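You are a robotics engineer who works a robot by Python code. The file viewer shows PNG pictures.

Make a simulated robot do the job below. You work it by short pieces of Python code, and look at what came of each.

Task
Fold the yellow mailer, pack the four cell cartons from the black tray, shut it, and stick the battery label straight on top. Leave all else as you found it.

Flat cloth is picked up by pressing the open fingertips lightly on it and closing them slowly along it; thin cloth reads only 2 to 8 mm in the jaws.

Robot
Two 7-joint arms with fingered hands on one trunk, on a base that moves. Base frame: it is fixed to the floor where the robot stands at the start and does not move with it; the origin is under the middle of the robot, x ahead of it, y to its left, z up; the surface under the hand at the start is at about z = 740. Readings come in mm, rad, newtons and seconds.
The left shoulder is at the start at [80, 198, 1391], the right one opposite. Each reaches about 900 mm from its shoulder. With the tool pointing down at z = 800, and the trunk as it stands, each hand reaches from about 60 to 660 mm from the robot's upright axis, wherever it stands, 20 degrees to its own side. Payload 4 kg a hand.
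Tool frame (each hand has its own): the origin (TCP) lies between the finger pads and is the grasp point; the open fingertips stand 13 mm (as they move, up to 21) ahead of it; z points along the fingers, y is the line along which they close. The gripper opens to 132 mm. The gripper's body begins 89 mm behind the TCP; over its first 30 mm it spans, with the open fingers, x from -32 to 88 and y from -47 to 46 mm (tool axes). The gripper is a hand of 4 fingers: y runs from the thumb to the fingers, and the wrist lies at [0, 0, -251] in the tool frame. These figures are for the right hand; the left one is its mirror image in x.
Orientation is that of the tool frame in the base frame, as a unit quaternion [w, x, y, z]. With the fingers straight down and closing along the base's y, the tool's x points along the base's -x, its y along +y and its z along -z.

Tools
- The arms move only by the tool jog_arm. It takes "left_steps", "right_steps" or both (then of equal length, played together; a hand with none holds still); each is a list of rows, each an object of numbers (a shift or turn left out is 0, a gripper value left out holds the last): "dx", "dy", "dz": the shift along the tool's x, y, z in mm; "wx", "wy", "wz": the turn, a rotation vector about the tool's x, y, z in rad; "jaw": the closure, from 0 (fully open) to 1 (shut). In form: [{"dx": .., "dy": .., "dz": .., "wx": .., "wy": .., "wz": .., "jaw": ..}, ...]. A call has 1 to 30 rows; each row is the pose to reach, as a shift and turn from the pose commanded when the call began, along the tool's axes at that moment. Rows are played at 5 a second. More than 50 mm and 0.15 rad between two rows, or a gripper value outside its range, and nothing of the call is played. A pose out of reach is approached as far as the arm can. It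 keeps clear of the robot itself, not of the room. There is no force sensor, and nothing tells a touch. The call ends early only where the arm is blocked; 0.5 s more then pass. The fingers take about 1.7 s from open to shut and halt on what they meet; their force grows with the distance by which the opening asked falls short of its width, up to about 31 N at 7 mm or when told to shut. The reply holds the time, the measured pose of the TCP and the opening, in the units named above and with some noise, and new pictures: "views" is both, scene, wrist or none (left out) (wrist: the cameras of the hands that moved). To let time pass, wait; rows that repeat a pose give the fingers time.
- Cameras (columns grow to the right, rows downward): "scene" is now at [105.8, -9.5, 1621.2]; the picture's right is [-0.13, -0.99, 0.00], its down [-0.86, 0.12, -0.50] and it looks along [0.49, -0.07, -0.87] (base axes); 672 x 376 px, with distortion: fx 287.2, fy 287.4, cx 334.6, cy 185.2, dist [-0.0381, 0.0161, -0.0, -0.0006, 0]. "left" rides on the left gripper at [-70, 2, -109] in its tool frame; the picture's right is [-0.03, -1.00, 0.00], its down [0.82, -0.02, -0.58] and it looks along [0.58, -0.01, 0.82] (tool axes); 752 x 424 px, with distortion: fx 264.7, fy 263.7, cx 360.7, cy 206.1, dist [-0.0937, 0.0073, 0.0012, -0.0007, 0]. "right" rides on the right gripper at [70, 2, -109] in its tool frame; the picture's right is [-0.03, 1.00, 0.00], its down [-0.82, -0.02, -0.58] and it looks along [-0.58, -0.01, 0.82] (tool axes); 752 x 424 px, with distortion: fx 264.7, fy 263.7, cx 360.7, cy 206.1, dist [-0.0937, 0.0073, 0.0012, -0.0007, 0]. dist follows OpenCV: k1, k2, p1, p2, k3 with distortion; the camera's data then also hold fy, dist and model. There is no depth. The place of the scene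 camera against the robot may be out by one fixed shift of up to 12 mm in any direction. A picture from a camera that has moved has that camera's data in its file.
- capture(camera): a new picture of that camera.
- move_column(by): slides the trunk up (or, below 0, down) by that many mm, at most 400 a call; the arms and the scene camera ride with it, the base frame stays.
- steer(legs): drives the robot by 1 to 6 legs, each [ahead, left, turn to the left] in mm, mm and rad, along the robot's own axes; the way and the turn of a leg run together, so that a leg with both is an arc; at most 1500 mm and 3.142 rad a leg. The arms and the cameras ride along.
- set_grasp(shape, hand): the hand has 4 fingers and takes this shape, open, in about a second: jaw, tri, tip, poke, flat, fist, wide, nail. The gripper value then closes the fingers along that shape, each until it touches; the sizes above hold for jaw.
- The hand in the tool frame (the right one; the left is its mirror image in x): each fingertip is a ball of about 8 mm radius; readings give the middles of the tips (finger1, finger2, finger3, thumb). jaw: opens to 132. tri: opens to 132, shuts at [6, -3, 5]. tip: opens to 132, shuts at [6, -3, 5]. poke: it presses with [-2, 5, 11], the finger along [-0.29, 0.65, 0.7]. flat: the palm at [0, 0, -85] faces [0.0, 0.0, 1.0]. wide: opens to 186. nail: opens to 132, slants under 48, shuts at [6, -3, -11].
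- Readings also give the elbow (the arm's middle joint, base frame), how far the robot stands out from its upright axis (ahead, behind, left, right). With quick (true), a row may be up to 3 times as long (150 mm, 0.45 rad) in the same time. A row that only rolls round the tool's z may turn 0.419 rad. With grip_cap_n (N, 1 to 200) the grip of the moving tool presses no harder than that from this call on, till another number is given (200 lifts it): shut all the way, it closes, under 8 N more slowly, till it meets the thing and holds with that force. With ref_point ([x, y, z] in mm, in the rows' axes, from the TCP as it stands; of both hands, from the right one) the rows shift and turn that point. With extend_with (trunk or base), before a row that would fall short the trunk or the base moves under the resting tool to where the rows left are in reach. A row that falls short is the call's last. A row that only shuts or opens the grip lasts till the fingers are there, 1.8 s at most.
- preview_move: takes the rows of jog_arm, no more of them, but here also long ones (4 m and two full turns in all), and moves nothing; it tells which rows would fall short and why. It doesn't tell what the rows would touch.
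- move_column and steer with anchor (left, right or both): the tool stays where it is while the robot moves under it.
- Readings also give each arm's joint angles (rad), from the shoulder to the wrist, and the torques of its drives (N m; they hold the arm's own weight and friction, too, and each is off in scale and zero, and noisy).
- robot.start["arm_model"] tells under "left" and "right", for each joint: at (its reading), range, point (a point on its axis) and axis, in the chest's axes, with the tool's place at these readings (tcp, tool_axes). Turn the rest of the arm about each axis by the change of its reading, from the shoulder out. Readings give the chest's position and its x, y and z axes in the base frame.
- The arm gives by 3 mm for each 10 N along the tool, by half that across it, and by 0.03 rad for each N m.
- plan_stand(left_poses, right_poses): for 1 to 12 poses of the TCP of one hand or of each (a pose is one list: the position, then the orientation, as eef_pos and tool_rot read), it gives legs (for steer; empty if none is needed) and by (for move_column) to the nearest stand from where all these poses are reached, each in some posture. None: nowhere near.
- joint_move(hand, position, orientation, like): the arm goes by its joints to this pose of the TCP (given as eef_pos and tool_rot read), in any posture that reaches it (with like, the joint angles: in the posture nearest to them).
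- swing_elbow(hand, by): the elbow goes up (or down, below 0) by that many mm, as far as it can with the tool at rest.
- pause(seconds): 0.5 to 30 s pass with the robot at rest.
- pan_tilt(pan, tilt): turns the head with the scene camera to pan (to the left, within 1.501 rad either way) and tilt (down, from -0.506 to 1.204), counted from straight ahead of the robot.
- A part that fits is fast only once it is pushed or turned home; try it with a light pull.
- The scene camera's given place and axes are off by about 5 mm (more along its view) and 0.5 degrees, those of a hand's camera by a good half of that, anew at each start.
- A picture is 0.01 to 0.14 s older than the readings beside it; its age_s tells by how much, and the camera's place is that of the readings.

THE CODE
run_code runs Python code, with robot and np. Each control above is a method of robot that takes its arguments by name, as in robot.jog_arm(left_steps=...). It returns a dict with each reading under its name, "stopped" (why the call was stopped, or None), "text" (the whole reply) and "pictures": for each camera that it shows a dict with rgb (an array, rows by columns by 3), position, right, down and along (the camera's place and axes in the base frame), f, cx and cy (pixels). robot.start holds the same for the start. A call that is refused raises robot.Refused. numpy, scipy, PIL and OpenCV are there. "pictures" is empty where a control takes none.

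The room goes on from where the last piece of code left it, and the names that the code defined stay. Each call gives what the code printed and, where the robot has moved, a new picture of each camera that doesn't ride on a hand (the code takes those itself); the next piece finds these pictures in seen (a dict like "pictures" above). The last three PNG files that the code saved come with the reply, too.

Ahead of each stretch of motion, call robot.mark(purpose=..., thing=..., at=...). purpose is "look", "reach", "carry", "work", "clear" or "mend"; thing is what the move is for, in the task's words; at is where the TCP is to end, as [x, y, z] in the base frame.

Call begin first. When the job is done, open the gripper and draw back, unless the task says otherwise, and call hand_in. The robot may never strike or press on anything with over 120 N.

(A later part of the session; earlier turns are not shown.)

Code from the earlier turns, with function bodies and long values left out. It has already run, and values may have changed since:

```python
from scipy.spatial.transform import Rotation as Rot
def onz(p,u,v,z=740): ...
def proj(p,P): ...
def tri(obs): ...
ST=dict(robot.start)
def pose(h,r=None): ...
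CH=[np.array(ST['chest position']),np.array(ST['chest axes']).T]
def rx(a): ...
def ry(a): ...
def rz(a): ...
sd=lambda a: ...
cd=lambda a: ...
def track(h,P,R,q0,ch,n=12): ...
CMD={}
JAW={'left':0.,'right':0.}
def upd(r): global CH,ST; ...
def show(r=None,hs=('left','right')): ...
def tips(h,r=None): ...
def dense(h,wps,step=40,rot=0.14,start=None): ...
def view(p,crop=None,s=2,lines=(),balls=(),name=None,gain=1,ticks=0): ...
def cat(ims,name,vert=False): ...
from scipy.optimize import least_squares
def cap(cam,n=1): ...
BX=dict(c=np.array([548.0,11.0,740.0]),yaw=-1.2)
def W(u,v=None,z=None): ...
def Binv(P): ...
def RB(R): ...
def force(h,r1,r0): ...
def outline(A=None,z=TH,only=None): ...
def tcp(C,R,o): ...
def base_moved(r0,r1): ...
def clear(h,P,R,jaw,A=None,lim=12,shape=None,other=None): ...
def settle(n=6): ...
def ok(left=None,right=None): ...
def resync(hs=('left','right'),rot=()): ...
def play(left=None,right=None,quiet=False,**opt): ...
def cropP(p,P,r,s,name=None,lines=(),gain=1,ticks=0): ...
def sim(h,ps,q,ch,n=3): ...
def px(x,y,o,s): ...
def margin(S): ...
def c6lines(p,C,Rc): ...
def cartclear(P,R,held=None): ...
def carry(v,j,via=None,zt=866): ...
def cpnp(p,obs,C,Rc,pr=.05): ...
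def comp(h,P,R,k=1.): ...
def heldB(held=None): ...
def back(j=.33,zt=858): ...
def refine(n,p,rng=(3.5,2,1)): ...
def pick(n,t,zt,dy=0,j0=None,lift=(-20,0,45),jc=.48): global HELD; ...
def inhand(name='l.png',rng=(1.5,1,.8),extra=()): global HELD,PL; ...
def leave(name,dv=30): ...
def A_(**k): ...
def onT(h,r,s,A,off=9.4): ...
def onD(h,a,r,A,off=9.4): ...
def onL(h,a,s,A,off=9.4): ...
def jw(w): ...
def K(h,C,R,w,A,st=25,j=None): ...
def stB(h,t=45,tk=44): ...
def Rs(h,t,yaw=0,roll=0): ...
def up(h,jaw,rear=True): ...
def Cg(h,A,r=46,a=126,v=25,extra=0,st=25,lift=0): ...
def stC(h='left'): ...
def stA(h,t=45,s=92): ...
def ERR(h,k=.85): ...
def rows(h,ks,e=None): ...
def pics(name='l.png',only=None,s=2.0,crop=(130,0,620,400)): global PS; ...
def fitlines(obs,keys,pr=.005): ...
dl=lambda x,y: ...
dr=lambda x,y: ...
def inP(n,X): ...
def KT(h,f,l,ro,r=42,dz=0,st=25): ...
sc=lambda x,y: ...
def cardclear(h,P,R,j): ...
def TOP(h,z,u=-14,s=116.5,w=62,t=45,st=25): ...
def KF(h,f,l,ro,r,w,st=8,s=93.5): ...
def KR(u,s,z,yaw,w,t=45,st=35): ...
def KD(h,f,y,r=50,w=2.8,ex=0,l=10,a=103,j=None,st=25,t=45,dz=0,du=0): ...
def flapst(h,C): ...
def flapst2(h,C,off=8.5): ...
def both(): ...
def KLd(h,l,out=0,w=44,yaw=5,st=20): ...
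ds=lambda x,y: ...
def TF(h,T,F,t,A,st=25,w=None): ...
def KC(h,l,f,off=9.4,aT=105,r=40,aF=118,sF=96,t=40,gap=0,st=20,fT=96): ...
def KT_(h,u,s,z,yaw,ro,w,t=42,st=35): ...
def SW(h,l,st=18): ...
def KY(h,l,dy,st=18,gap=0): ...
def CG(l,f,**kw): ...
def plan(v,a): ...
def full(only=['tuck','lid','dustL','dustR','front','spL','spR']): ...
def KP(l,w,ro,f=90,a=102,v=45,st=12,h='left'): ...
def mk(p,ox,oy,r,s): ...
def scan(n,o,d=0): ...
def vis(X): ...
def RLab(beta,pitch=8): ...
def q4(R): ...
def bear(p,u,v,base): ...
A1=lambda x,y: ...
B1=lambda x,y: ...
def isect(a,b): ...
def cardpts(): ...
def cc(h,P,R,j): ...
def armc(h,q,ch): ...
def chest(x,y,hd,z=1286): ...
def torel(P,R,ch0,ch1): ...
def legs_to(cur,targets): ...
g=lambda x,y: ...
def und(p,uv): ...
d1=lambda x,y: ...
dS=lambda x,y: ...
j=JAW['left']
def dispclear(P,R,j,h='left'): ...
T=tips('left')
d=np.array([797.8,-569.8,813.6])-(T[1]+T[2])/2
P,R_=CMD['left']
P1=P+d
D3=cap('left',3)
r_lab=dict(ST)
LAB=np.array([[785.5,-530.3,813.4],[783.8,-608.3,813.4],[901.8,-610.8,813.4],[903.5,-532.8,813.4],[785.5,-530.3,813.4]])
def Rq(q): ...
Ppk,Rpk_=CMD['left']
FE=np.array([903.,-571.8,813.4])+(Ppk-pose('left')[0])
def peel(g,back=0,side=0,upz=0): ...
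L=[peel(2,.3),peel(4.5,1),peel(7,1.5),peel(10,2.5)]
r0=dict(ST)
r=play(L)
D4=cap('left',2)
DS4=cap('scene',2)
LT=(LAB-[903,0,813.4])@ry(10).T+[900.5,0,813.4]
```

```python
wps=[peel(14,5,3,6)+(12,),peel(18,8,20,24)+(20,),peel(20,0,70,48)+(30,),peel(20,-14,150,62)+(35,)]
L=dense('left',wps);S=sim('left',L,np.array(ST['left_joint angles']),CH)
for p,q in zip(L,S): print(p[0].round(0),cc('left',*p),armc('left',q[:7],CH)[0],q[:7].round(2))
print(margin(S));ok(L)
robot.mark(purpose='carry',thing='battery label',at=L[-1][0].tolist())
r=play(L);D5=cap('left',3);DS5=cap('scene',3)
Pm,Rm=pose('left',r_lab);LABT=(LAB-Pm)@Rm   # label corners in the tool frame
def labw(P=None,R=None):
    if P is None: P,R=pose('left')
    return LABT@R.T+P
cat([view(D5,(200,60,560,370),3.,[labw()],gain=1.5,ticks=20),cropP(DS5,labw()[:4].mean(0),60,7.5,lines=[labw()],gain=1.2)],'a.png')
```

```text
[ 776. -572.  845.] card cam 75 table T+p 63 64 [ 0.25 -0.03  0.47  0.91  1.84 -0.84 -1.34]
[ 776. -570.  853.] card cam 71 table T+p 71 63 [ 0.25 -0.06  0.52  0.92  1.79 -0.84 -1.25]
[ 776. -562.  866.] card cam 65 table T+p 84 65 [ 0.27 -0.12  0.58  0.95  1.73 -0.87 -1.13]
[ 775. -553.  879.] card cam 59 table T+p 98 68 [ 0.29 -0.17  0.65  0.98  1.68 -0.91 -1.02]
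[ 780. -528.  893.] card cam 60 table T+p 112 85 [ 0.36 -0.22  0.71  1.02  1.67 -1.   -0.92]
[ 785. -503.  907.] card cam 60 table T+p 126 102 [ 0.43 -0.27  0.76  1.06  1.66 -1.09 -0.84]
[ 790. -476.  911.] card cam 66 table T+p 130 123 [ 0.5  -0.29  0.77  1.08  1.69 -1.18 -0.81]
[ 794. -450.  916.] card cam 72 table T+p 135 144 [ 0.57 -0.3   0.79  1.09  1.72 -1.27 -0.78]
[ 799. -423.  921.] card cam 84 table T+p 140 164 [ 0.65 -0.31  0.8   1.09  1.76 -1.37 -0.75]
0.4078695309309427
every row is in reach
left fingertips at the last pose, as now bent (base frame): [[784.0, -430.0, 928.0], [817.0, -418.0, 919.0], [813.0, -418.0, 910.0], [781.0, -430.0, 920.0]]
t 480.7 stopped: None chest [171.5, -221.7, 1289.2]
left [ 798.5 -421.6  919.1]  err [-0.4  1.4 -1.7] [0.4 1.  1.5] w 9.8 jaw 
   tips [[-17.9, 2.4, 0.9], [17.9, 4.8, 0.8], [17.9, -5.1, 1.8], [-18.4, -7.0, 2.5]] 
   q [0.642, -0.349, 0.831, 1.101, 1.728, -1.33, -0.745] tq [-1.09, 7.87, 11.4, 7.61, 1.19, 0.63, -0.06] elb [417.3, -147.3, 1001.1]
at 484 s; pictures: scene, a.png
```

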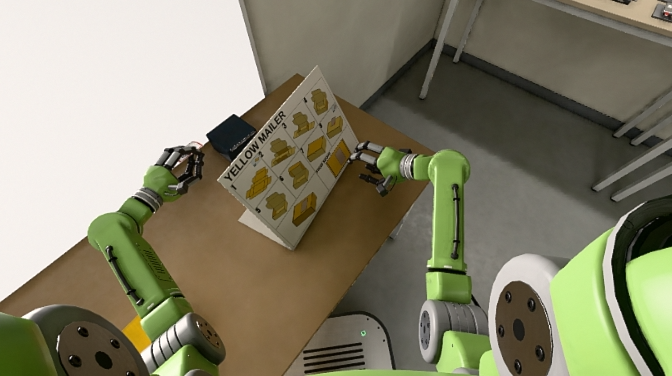

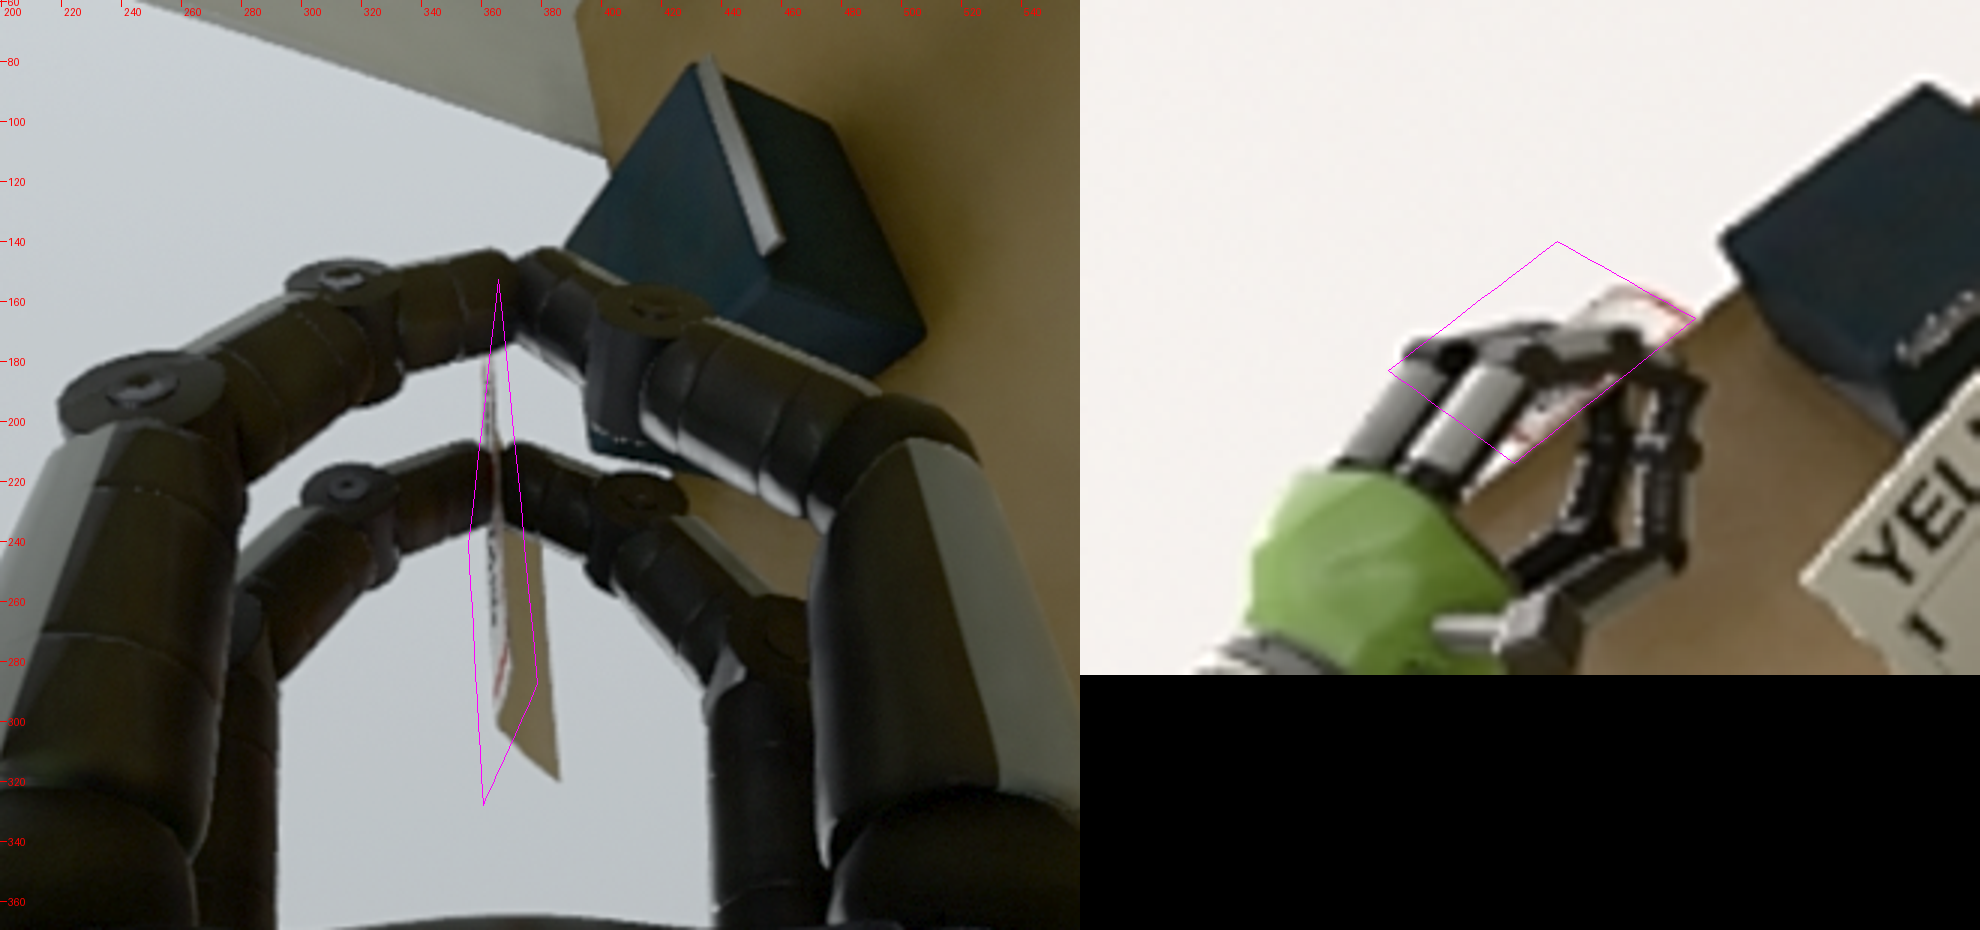

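```python
c0_=ST['robot x, y, heading'];chA=chest(c0_[0],c0_[1],np.degrees(c0_[2]),1289);SB=(-5,60,0);chB=chest(*SB,1289)
path=[(c0_[0],c0_[1],-45),(25,-20,-45),SB];mn=[]
for a,b in zip(path[:-1],path[1:]):
    for t in np.linspace(0,1,8)[1:]:
        s=np.array(a)*(1-t)+np.array(b)*t;ch=chest(*s,1289);pl=torel(*CMD['left'],chA,ch);pr=torel(*CMD['right'],chA,ch)
        print(s.round(0),cc('left',*pl,1.),labw(*pl)[2].round(0),'R',cc('right',*pr,JAW['right']),clear('right',*pr,JAW['right'],lim=25)[:1])
Rl=CMD['left'][1];Pl=tcp(W(-34,-8,75.5+44),Rl,[18,0,2])
q,e,_=track('left',Pl,Rl,np.array(ST['left_joint angles']),chB,20);print('left',q.round(2),e,clear('left',Pl,Rl,1.,lim=15))
Rr=Rs('right',0);Pr=tcp(W(42,-8,84),Rr,[0,0,5]);q,e,_=track('right',Pr,Rr,np.array(ST['right_joint angles']),chB,20);print('right',q.round(2),e,clear('right',Pr,Rr,1.,lim=0,other=(Pl,Rl,1.)))
```

```text
[ 151. -191.  -45.] card cam 88 table T+p 140 [ 892. -436.  879.] R card F+d 120 table T+d 97 []
[ 130. -163.  -45.] card cam 102 table T+p 140 [ 871. -407.  879.] R card F+d 134 table T+d 97 []
[ 109. -134.  -45.] card cam 123 table T+p 140 [ 850. -379.  879.] R card F+d 148 table T+d 97 []
[  88. -106.  -45.] card F-d 122 table T+p 140 [ 829. -350.  879.] R card F+d 162 table T+d 97 []
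[ 67. -77. -45.] card F-d 128 table T+p 140 [ 808. -322.  879.] R card F+d 176 table T+d 97 []
[ 46. -49. -45.] card F-d 141 table T+p 140 [ 787. -293.  879.] R card F+d 190 table T+d 97 []
[ 25. -20. -45.] card F-d 161 table T+p 140 [ 766. -264.  879.] R card F+d 204 table T+d 97 []
[ 21.  -9. -39.] card F-d 242 table T+p 140 [ 784. -168.  879.] R card F-d 159 table T+d 97 []
[ 16.   3. -32.] card F-d 324 table T+p 140 [793. -71. 879.] R card F-d 117 table T+d 97 []
[ 12.  14. -26.] card F-d 406 table T+p 140 [792.  28. 879.] R card T-d 100 table T+d 97 []
[  8.  26. -19.] card F-d 488 table T+p 140 [781. 127. 879.] R card T-d 119 table T+d 97 []
[  4.  37. -13.] card T-d 570 table T+p 140 [761. 224. 879.] R card sensor 149 table T+d 97 []
[-1. 49. -6.] card T-d 650 table T+p 140 [731. 319. 879.] R card sensor 174 table T+d 97 []
[-5. 60.  0.] card T-d 728 table T+p 140 [692. 411. 879.] R card wristhousing 214 table T+d 97 ['lid:T+d(out) 22']
left [-0.07 -0.26  0.7   0.98  1.84 -1.41 -0.92] 0.0018603941319449196 ['lid:T+p(out) 10', 'tuck:T+p(in) 15']
right [-0.26  0.38  0.8   0.43  0.65 -1.97  0.9 ] 0.014178007442166364 ['lid:F-d(out) -0', 'HAND T+p-F+m 20']
at 484 s; pictures: none, as the robot has not moved
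```

```python
lg=legs_to(ST['robot x, y, heading'],[(25,-20,np.radians(-45)),(0,60,0.)]);print(np.round(lg,2))
robot.mark(purpose='carry',thing='battery label',at=[586,360,919])
r0=dict(ST);r=robot.steer(legs=lg);upd(r);base_moved(r0,r);resync();show(r);print(r['robot x, y, heading'])
PS={c:cap(c,2) for c in ('scene','left','right')}
cat([view(PS['left'],(200,60,560,370),2.6,[labw()],gain=1.5,ticks=20),cropP(PS['scene'],labw()[:4].mean(0),60,7.5,lines=[labw()],gain=1.2)],'a.png')
cat([cropP(PS['scene'],W(0,0,75),80,6,lines=outline(z=0,only=['lid','front','spL','spR'])),view(PS['right'],None,1.3,outline(z=0,only=['lid','front','spL','spR']),gain=1.2)],'b.png')
```

```text
[[-245.22   37.67   -0.  ]
 [ -55.12   66.03    0.79]]
left resync [ 4.7 -2.4 -1.1]
right resync [ 5.  -1.1  0. ]
t 489.1 stopped: None chest [-2.3, 60.5, 1289.8]
left [581.9 364.  919.5]  err [ 1.9 -1.2 -0.2] [-0.2  0.9  1.2] w 9.8 jaw 
   tips [[-17.9, 2.4, 0.9], [18.0, 3.7, 1.5], [17.9, -5.1, 1.8], [-18.4, -7.0, 2.5]] 
   q [0.641, -0.351, 0.833, 1.103, 1.728, -1.33, -0.744] tq [-0.2, 7.31, 12.01, 7.82, 1.24, 0.47, 0.0] elb [117.2, 290.2, 1002.0]
right [527.2 -68.9 872.5]  err [ 1.2 -0.4 -1.3] [-0.1  0.5  0.8] w 44.3 jaw 
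   tips [[17.3, 29.9, 5.1], [-18.6, 30.0, 5.0], [-17.7, -29.7, 5.4], [18.2, -29.4, 4.8]] 
   q [0.267, -0.485, 0.873, 1.386, 1.297, -1.59, -0.728] tq [1.36, 3.33, 7.92, 9.19, 0.93, 0.4, 0.05] elb [96.5, -139.0, 1000.6]
[-8.4, 61.5, 0.011]
at 493 s; pictures: scene, a.png, b.png
```

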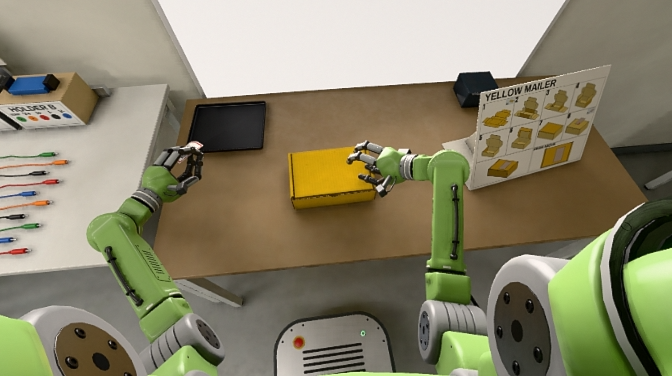

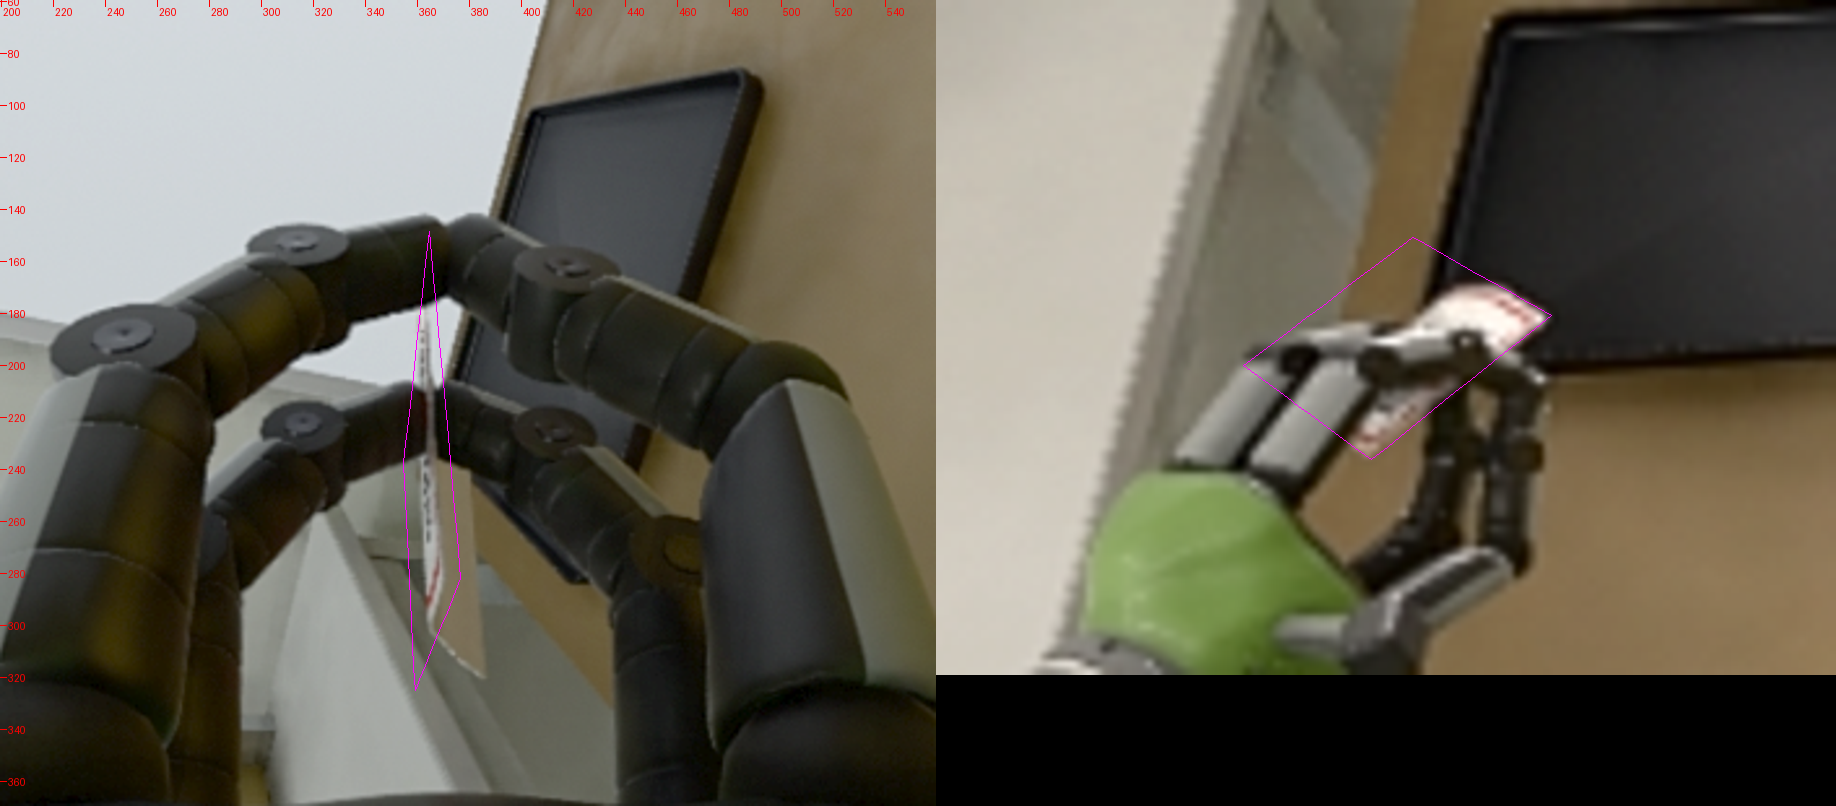

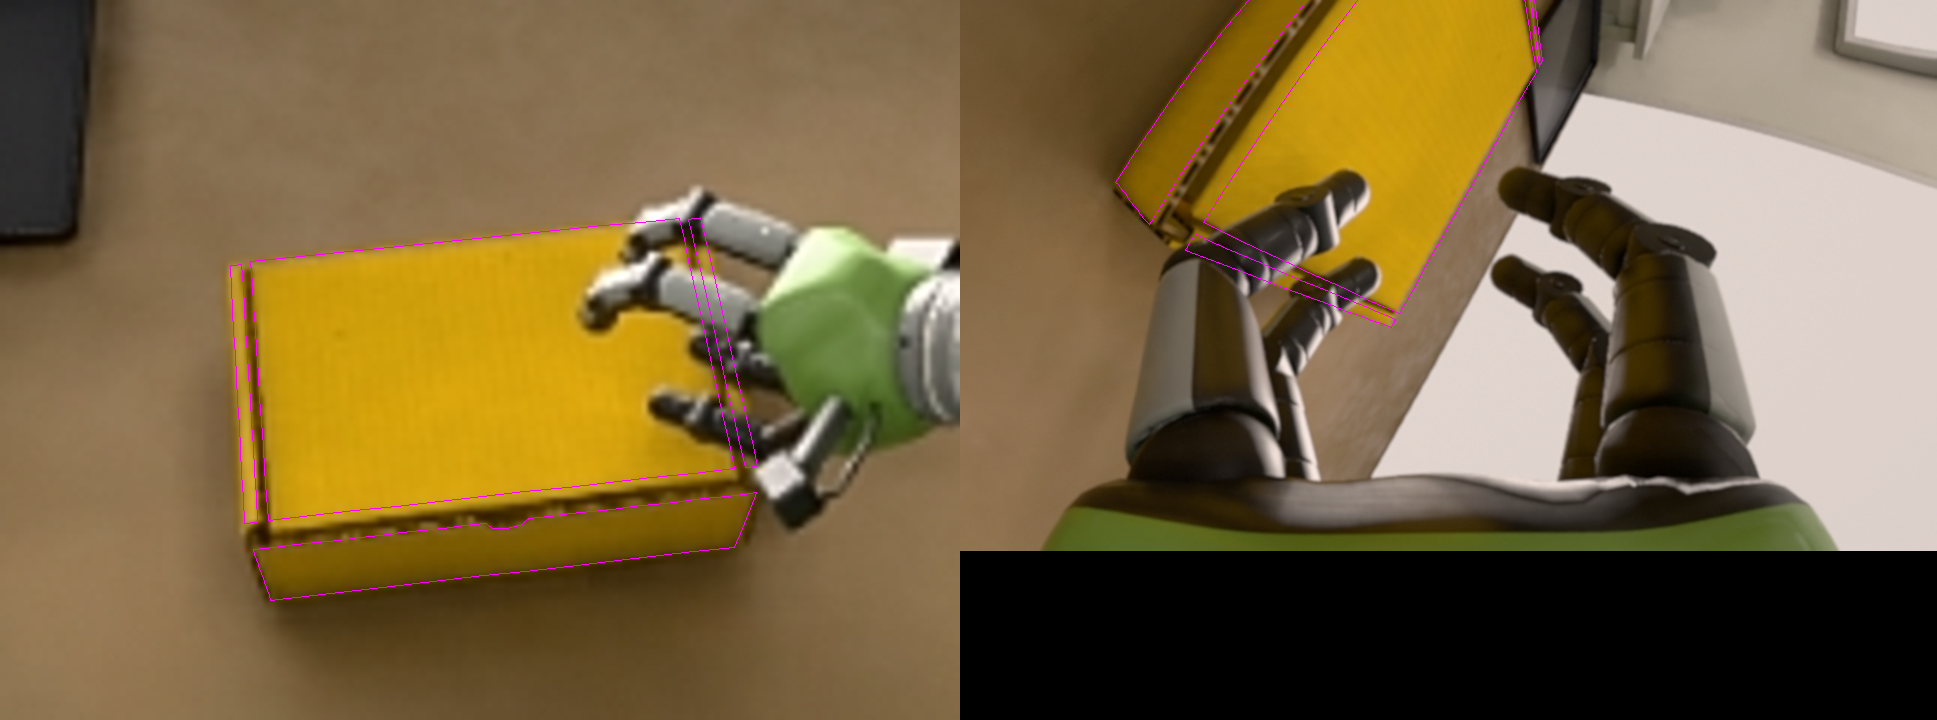

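```python
def LPose(u,v,hh,g,yaw=0,tw=0,j=1.):
    R=rz(BX['yaw']+yaw)@ry(g)@rx(tw)@rz(1.2)@Rpk_;return (tcp(W(u,v,75.5+hh),R,[18,0,2]),R,j)
lp=LPose(-28,-8,82,12);Rr=Rs('right',48);pr=(W(25,-140,135),Rr,jw(8))
L=dense('left',[(lp[0]+[25,140,18],Rot.from_rotvec(Rot.from_matrix(lp[1]@CMD['left'][1].T).as_rotvec()*.65).as_matrix()@CMD['left'][1],1.,35),lp+(30,)])
R=dense('right',[(CMD['right'][0]+[25,-35,22],Rs('right',45,-15,35),jw(26),30),pr+(30,)]);print(len(L),len(R))
for h,ps in (('left',L),('right',R)):
    S=sim(h,ps,np.array(ST[h+'_joint angles']),CH);print(margin(S),S[-1].round(2),[c for p in ps for c in clear(h,*p,lim=16)])
print(clear('left',*lp,other=pr));ok(L,R)
robot.mark(purpose='carry',thing='battery label',at=lp[0].tolist())
r=play(L,R);PS={c:cap(c,2) for c in ('scene','left','right')}
OL=outline(z=0,only=['lid','spL','spR'])
cat([view(PS['left'],(200,60,560,370),2.6,OL,gain=1.5,ticks=20),cropP(PS['scene'],W(0,0,100),60,8.5,lines=OL,gain=1.1,ticks=10)],'a.png');view(PS['right'],(160,0,600,260),4,OL,gain=1.2,ticks=20,name='b.png')
```

```text
12 10
0.2878444248288749 [-0.09 -0.3   0.74  1.07  1.83 -1.36 -1.    0.  ] []
0.27912492625163016 [ 0.35  0.41  0.77  0.3   1.57 -2.21  0.48  0.  ] []
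[]
every row is in reach
left fingertips at the last pose, as now bent (base frame): [[503.0, -14.0, 909.0], [536.0, 0.0, 904.0], [535.0, -1.0, 895.0], [501.0, -14.0, 901.0]]
right fingertips at the last pose, as now bent (base frame): [[613.0, -114.0, 885.0], [613.0, -139.0, 858.0], [553.0, -140.0, 859.0], [553.0, -116.0, 885.0]]
t 499.2 stopped: None chest [-2.0, 60.0, 1289.9]
left [519.5  -7.8 906. ]  err [ 8.6 -3.4  4.7] [0.  0.8 1.3] w 9.8 jaw 
   tips [[-17.9, 2.4, 0.9], [18.0, 3.7, 1.5], [17.9, -5.1, 1.8], [-18.4, -7.0, 2.5]] 
   q [-0.103, -0.288, 0.712, 1.112, 1.798, -1.316, -0.96] tq [-0.8, 8.05, 11.27, 7.63, 1.19, 0.45, -0.05] elb [129.4, 256.3, 989.0]
right [ 583.9 -132.   874.5]  err [ 1.9 -0.5 -0.5] [-0.2  0.2  0.9] w 8.0 jaw 
   tips [[17.4, 12.3, 4.9], [-17.9, 11.9, 5.3], [-18.0, -12.1, 5.6], [17.3, -11.6, 5.3]] 
   q [0.351, 0.429, 0.775, 0.272, 1.571, -2.218, 0.468] tq [1.74, 10.53, 9.21, 7.76, 0.91, 0.27, 0.06] elb [305.6, -215.4, 1110.1]
at 503 s; pictures: scene, a.png, b.png
```

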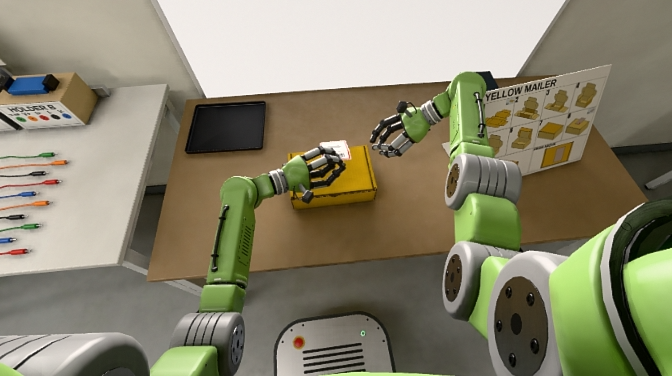

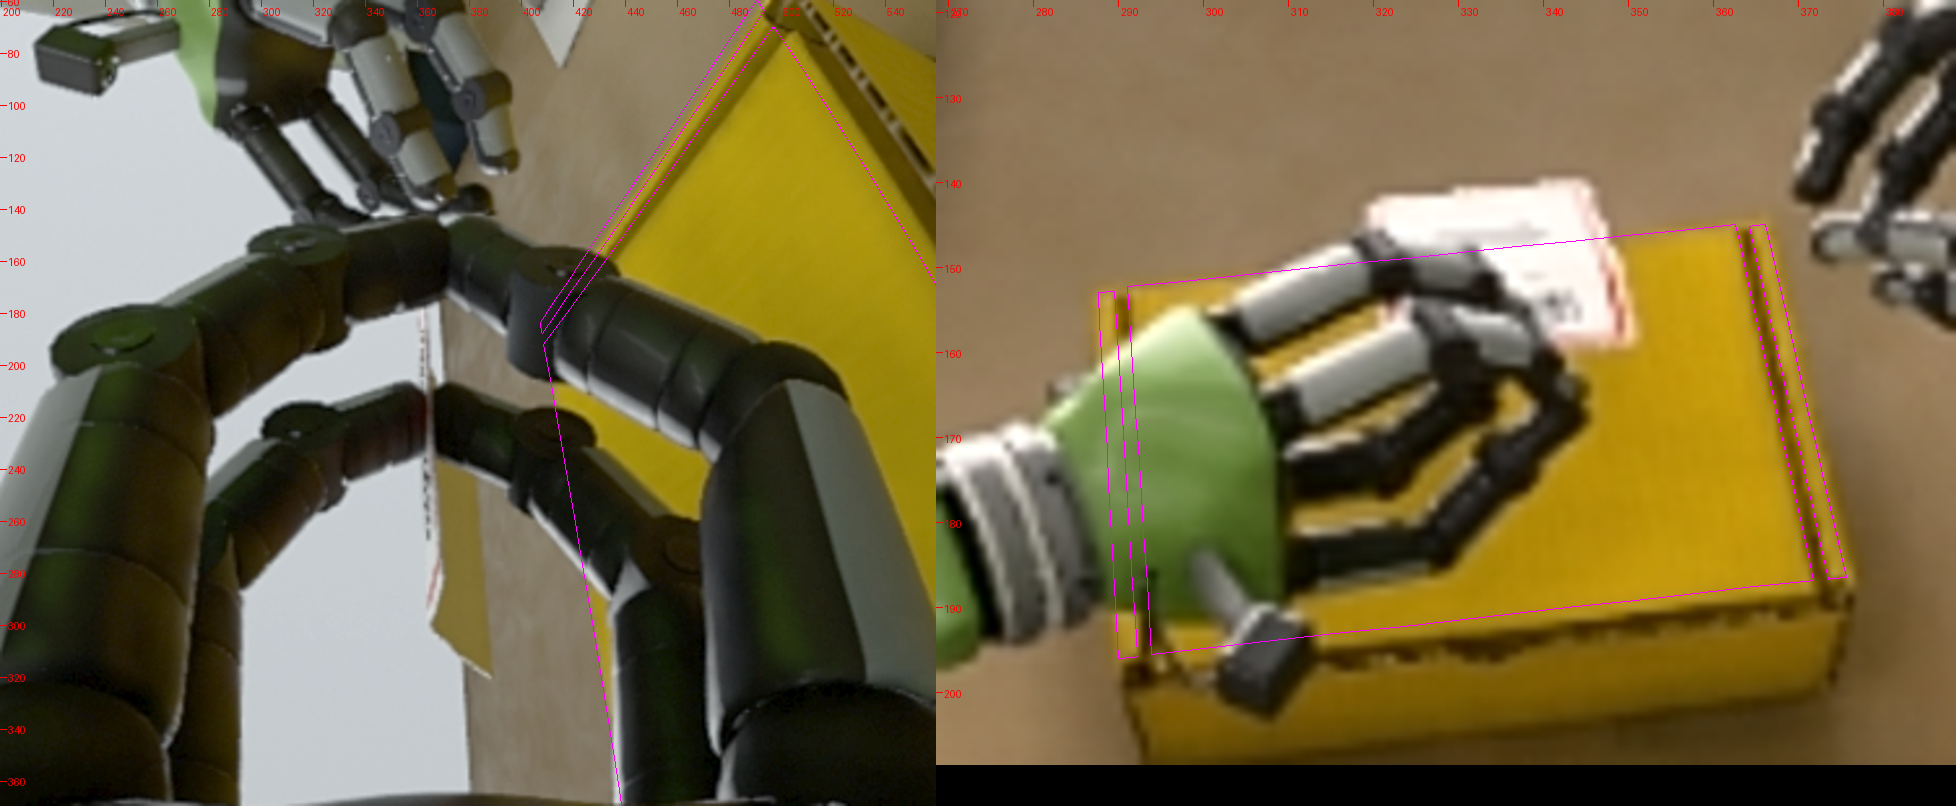

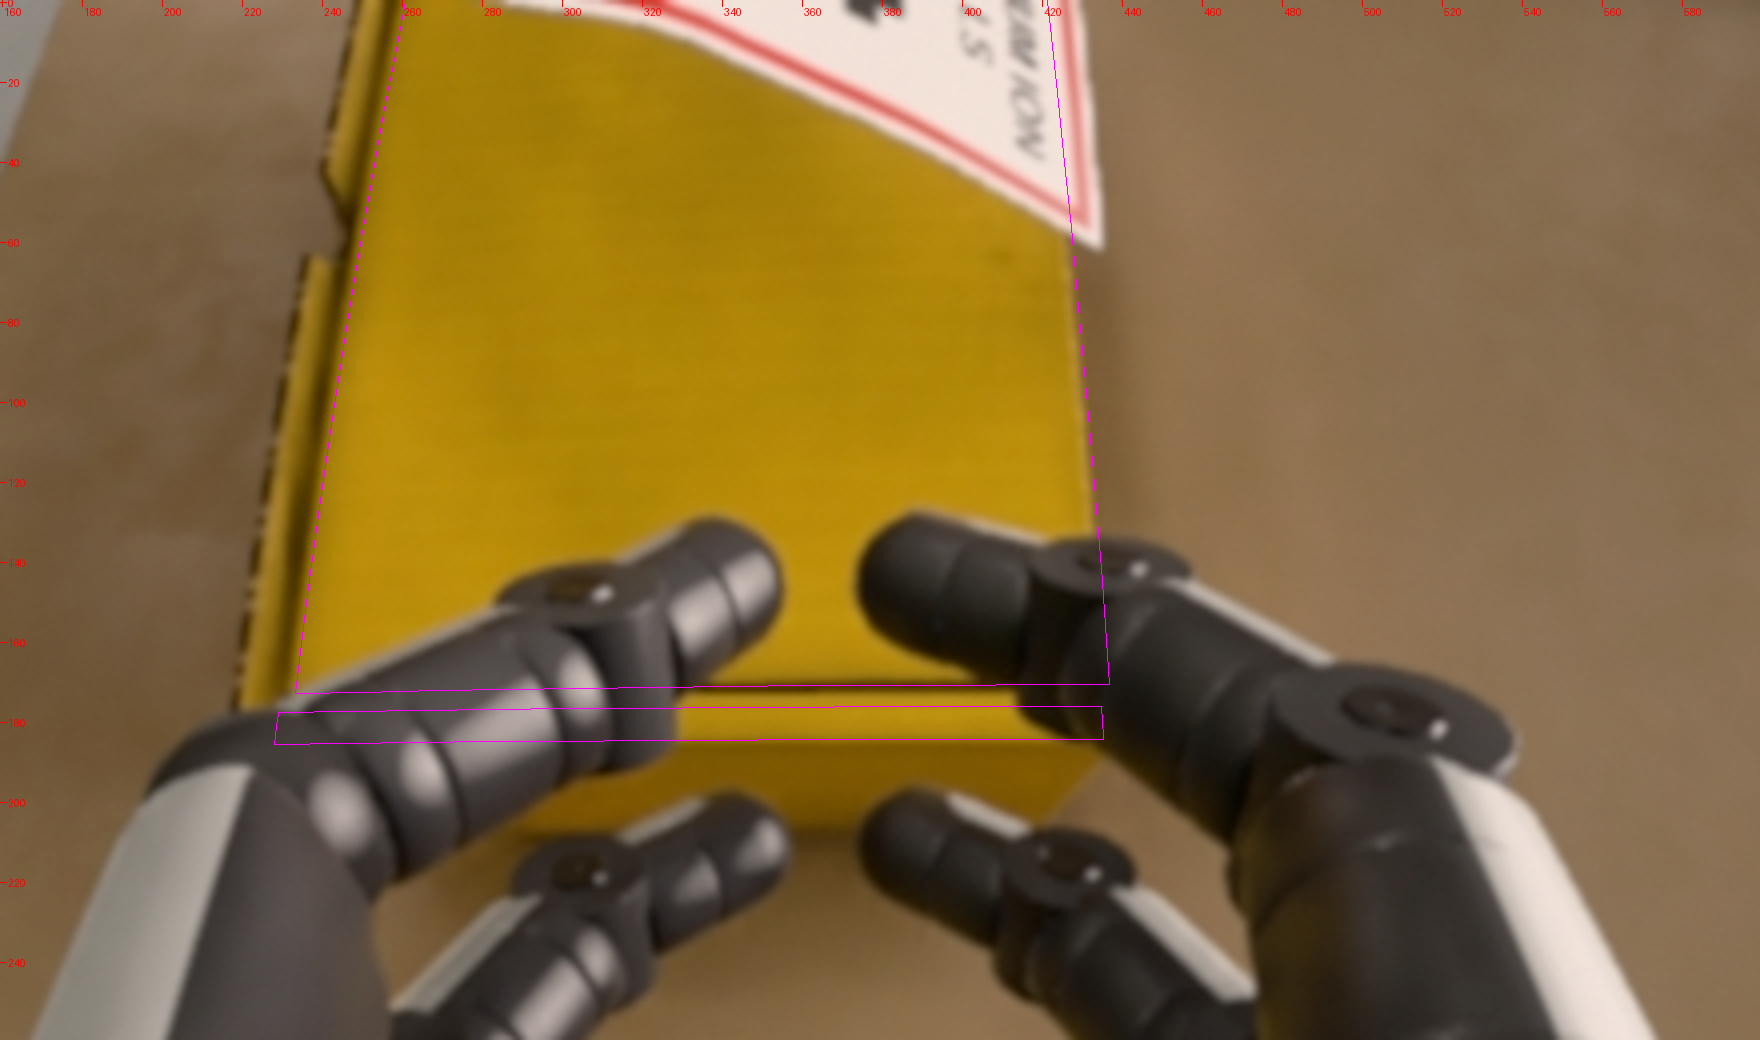

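```python
PH=dict(PS);r_h=dict(ST)
sc=lambda x,y:px(x-936,y,(268,118),8.5)
u0,v0=proj(PS['scene'],[W(0,0,100)])[0];print(int(u0)-60,int(v0)-45)
rc=lambda x,y:px(x,y,(160,0),4);lc=lambda x,y:px(x,y,(200,60),2.6)
FR,e1=tri([(PS['right'],*rc(1103,250)),(PS['scene'],*sc(1590,179))]);FL,e2=tri([(PS['left'],*lc(492,679)),(PS['scene'],*sc(1368,203))])
print(Binv(FR).round(1),e1,Binv(FL).round(1),e2,np.linalg.norm(FR-FL))
T=tips('left');print('pinch',Binv((T[1]+T[2])/2).round(1))
def labmodel(w,s,t):
    """point at length s from the near edge, t to the left; w = u,v,z,yaw,pitch,twist,bend1,bend2,s1"""
    s1=w[8];s2=s1+(118-s1)/2;x=np.minimum(s,s1)-13+np.clip(s-s1,0,s2-s1)*cd(w[6])+np.clip(s-s2,0,None)*cd(w[6]+w[7]);z=-np.clip(s-s1,0,s2-s1)*sd(w[6])-np.clip(s-s2,0,None)*sd(w[6]+w[7])
    return W(np.c_[x,t+0*s,z]@(rz(w[3])@ry(w[4])@rx(w[5])).T+w[:3])
def linedist(p,uv,X):
    Q=proj(p,X);a=Q[:-1];b=Q[1:];t=np.clip(((uv-a)*(b-a)).sum(1)/((b-a)**2).sum(1),0,1);return np.linalg.norm(a+t[:,None]*(b-a)-uv,axis=1).min()
ss=np.linspace(0,118,40);tt=np.linspace(-39,39,12)
def res(w):
    o=[]
    for p,uv,s,t in ((PS['right'],rc(1103,250),118,-39),(PS['scene'],sc(1590,179),118,-39),(PS['scene'],sc(1368,203),118,39),(PS['scene'],sc(1637,345),0,-39),(PS['left'],lc(492,679),118,39),(PS['left'],lc(442,580),0,39)):
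        o+=list(proj(p,labmodel(w,np.array([float(s)]),t))[0]-uv)
    for q in ((515,5),(640,33),(800,101),(960,177)): o.append(linedist(PS['right'],rc(*q),labmodel(w,ss,-39)))
    for q in ((1081,5),(1095,120)): o.append(linedist(PS['right'],rc(*q),labmodel(w,tt*0+118,tt)))
    o.append(linedist(PS['left'],lc(469,470),labmodel(w,tt*0+118,tt)));o.append(linedist(PS['left'],lc(430,625),labmodel(w,ss,39)))
    return np.r_[o,(w[8]-40)*.05]
w0=np.r_[Binv((T[1]+T[2])/2),0,12,0,15,5,40];s_=least_squares(res,w0);wl=s_.x;print(wl.round(1),s_.fun.round(1))
for s,t in ((0,39),(0,-39),(118,39),(118,-39)): print(Binv(labmodel(wl,np.array([float(s)]),t)).round(1))
```

```text
269 119
[ 70.6 -52.4 119.3] [2.1722511584157975, 2.172251158415852] [ 76.   24.5 114.7] [0.6304092596383475, 0.6304092596383062] 77.18666425525964
pinch [-19.9 -10.8 161.3]
[-23.5 -11.6 162.9  -1.4  14.   -0.3  14.4   1.9  36.8] [ 0.6  0.5  0.6  1.4  0.2  0.8  0.6  2.1 -0.9  0.4 -0.1 -0.5  0.9  0.1  0.   0.1  0.5  0.3  0.8  0.6 -0.2]
[[-35.1  27.7 165.9]]
[[-37.  -50.3 166.3]]
[[ 71.3  24.9 117.2]]
[[ 69.5 -53.1 117.6]]
at 503 s; pictures: none, as the robot has not moved
```

```python
sc=lambda x,y:px(x-936,y,(269,119),8.5)
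s_=least_squares(res,wl);wl=s_.x;print(wl.round(1),np.abs(s_.fun).max().round(1))
for s,t in ((0,39),(0,-39),(118,39),(118,-39)): print(Binv(labmodel(wl,np.array([float(s)]),t)).round(1))
def dirs(p,a,b,z=815.5):
    A_1=Binv(onz(p,*a,z));B_1=Binv(onz(p,*b,z));d=B_1-A_1;return A_1[:2].round(1),B_1[:2].round(1),round((np.degrees(np.arctan2(d[1],d[0]))+45)%90-45,1)
print('right gap',dirs(PS['right'],rc(690,688),rc(1020,685),815.5))
print('right wall outer',dirs(PS['right'],rc(700,742),rc(1040,739),817))
print('front wall',dirs(PS['right'],rc(243,690),rc(352,10),816))
print('scene front',dirs(PS['scene'],sc(1320,660),sc(1800,608),816),'back',dirs(PS['scene'],sc(1140,283),sc(1730,223)))
print('scene right gap',dirs(PS['scene'],sc(1745,235),sc(1820,575)),'left gap',dirs(PS['scene'],sc(1122,300),sc(1143,640)))
```

```text
[-23.6 -11.6 162.9  -1.5  14.   -0.4  14.2   2.3  37. ] 1.1
[[-35.2  27.7 165.8]]
[[-37.2 -50.3 166.3]]
[[ 71.2  24.7 117.2]]
[[ 69.3 -53.3 117.7]]
right gap (array([   1.2, -110.1]), array([  60.1, -109.8]), np.float64(0.3))
right wall outer (array([   3.5, -120.7]), array([  62.9, -120.4]), np.float64(0.4))
front wall (array([ -82.3, -109.5]), array([-84.8,  61.5]), np.float64(0.8))
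scene front (array([-82.1,  55.6]), array([ -82.9, -103.3]), np.float64(-0.3)) back (array([ 77.7, 105.6]), array([  77.6, -108.3]), np.float64(-0.0))
scene right gap (array([  71.5, -112.7]), array([ -71.2, -112.3]), np.float64(-0.2)) left gap (array([ 71. , 112.4]), array([-67.2, 112.5]), np.float64(-0.1))
at 503 s; pictures: none, as the robot has not moved
```

```python
def lmove(du,dv,dz,dyaw=0,dg=0,j=1.,base=None):
    P,R=base or CMD['left'];C=P+R@[18,0,2];R1=rz(dyaw)@ry(dg)@R;return (tcp(C+RB(np.array([du,dv,dz],float)),R1,[18,0,2]),R1,j)
tg=lmove(-11,3.5,-33,1.7)
L=dense('left',[tg+(12,)]);print(clear('left',tg[0]+ERR('left',1),tg[1],1.,lim=20));ok(L)
robot.mark(purpose='carry',thing='battery label',at=tg[0].tolist())
r=play(L);PS={c:cap(c,2) for c in ('scene','left','right')};T=tips('left');print('pinch',Binv((T[1]+T[2])/2).round(1))
def lablines(w): return [np.vstack([labmodel(w,ss,39),labmodel(w,ss[::-1],-39),labmodel(w,ss[:1],39)])]
w2=wl.copy();w2[:3]+=Binv((T[1]+T[2])/2)-w0[:3];w2[3]+=1.7;print(w2.round(1))
cat([view(PS['left'],(200,60,560,370),2.6,OL+lablines(w2),gain=1.5,ticks=20),view(PS['scene'],(269,119,389,209),8.5,OL+lablines(w2),ticks=10)],'a.png');view(PS['right'],(160,0,600,260),4,OL+lablines(w2),gain=1.2,ticks=20,name='b.png')
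```

```text
['lid:T+p(out) 16']
every row is in reach
left fingertips at the last pose, as now bent (base frame): [[492.0, -11.0, 877.0], [525.0, 3.0, 871.0], [523.0, 2.0, 862.0], [490.0, -12.0, 868.0]]
t 506.4 stopped: None chest [-2.2, 60.0, 1289.9]
left [508.2  -4.7 871.7]  err [ 8.2 -3.3  3.4] [-0.1  0.9  1.3] w 9.8 jaw 
   tips [[-17.9, 2.4, 0.9], [18.0, 3.7, 1.5], [17.9, -5.1, 1.8], [-18.4, -7.0, 2.5]] 
   q [-0.105, -0.297, 0.646, 1.093, 1.829, -1.269, -1.075] tq [-0.8, 7.67, 10.23, 7.36, 1.25, 0.43, -0.04] elb [116.3, 256.7, 984.0]
pinch [-31.4  -7.1 127. ]
[-35.   -8.  128.6   0.2  14.   -0.4  14.2   2.3  37. ]
at 510 s; pictures: scene, a.png, b.png
```

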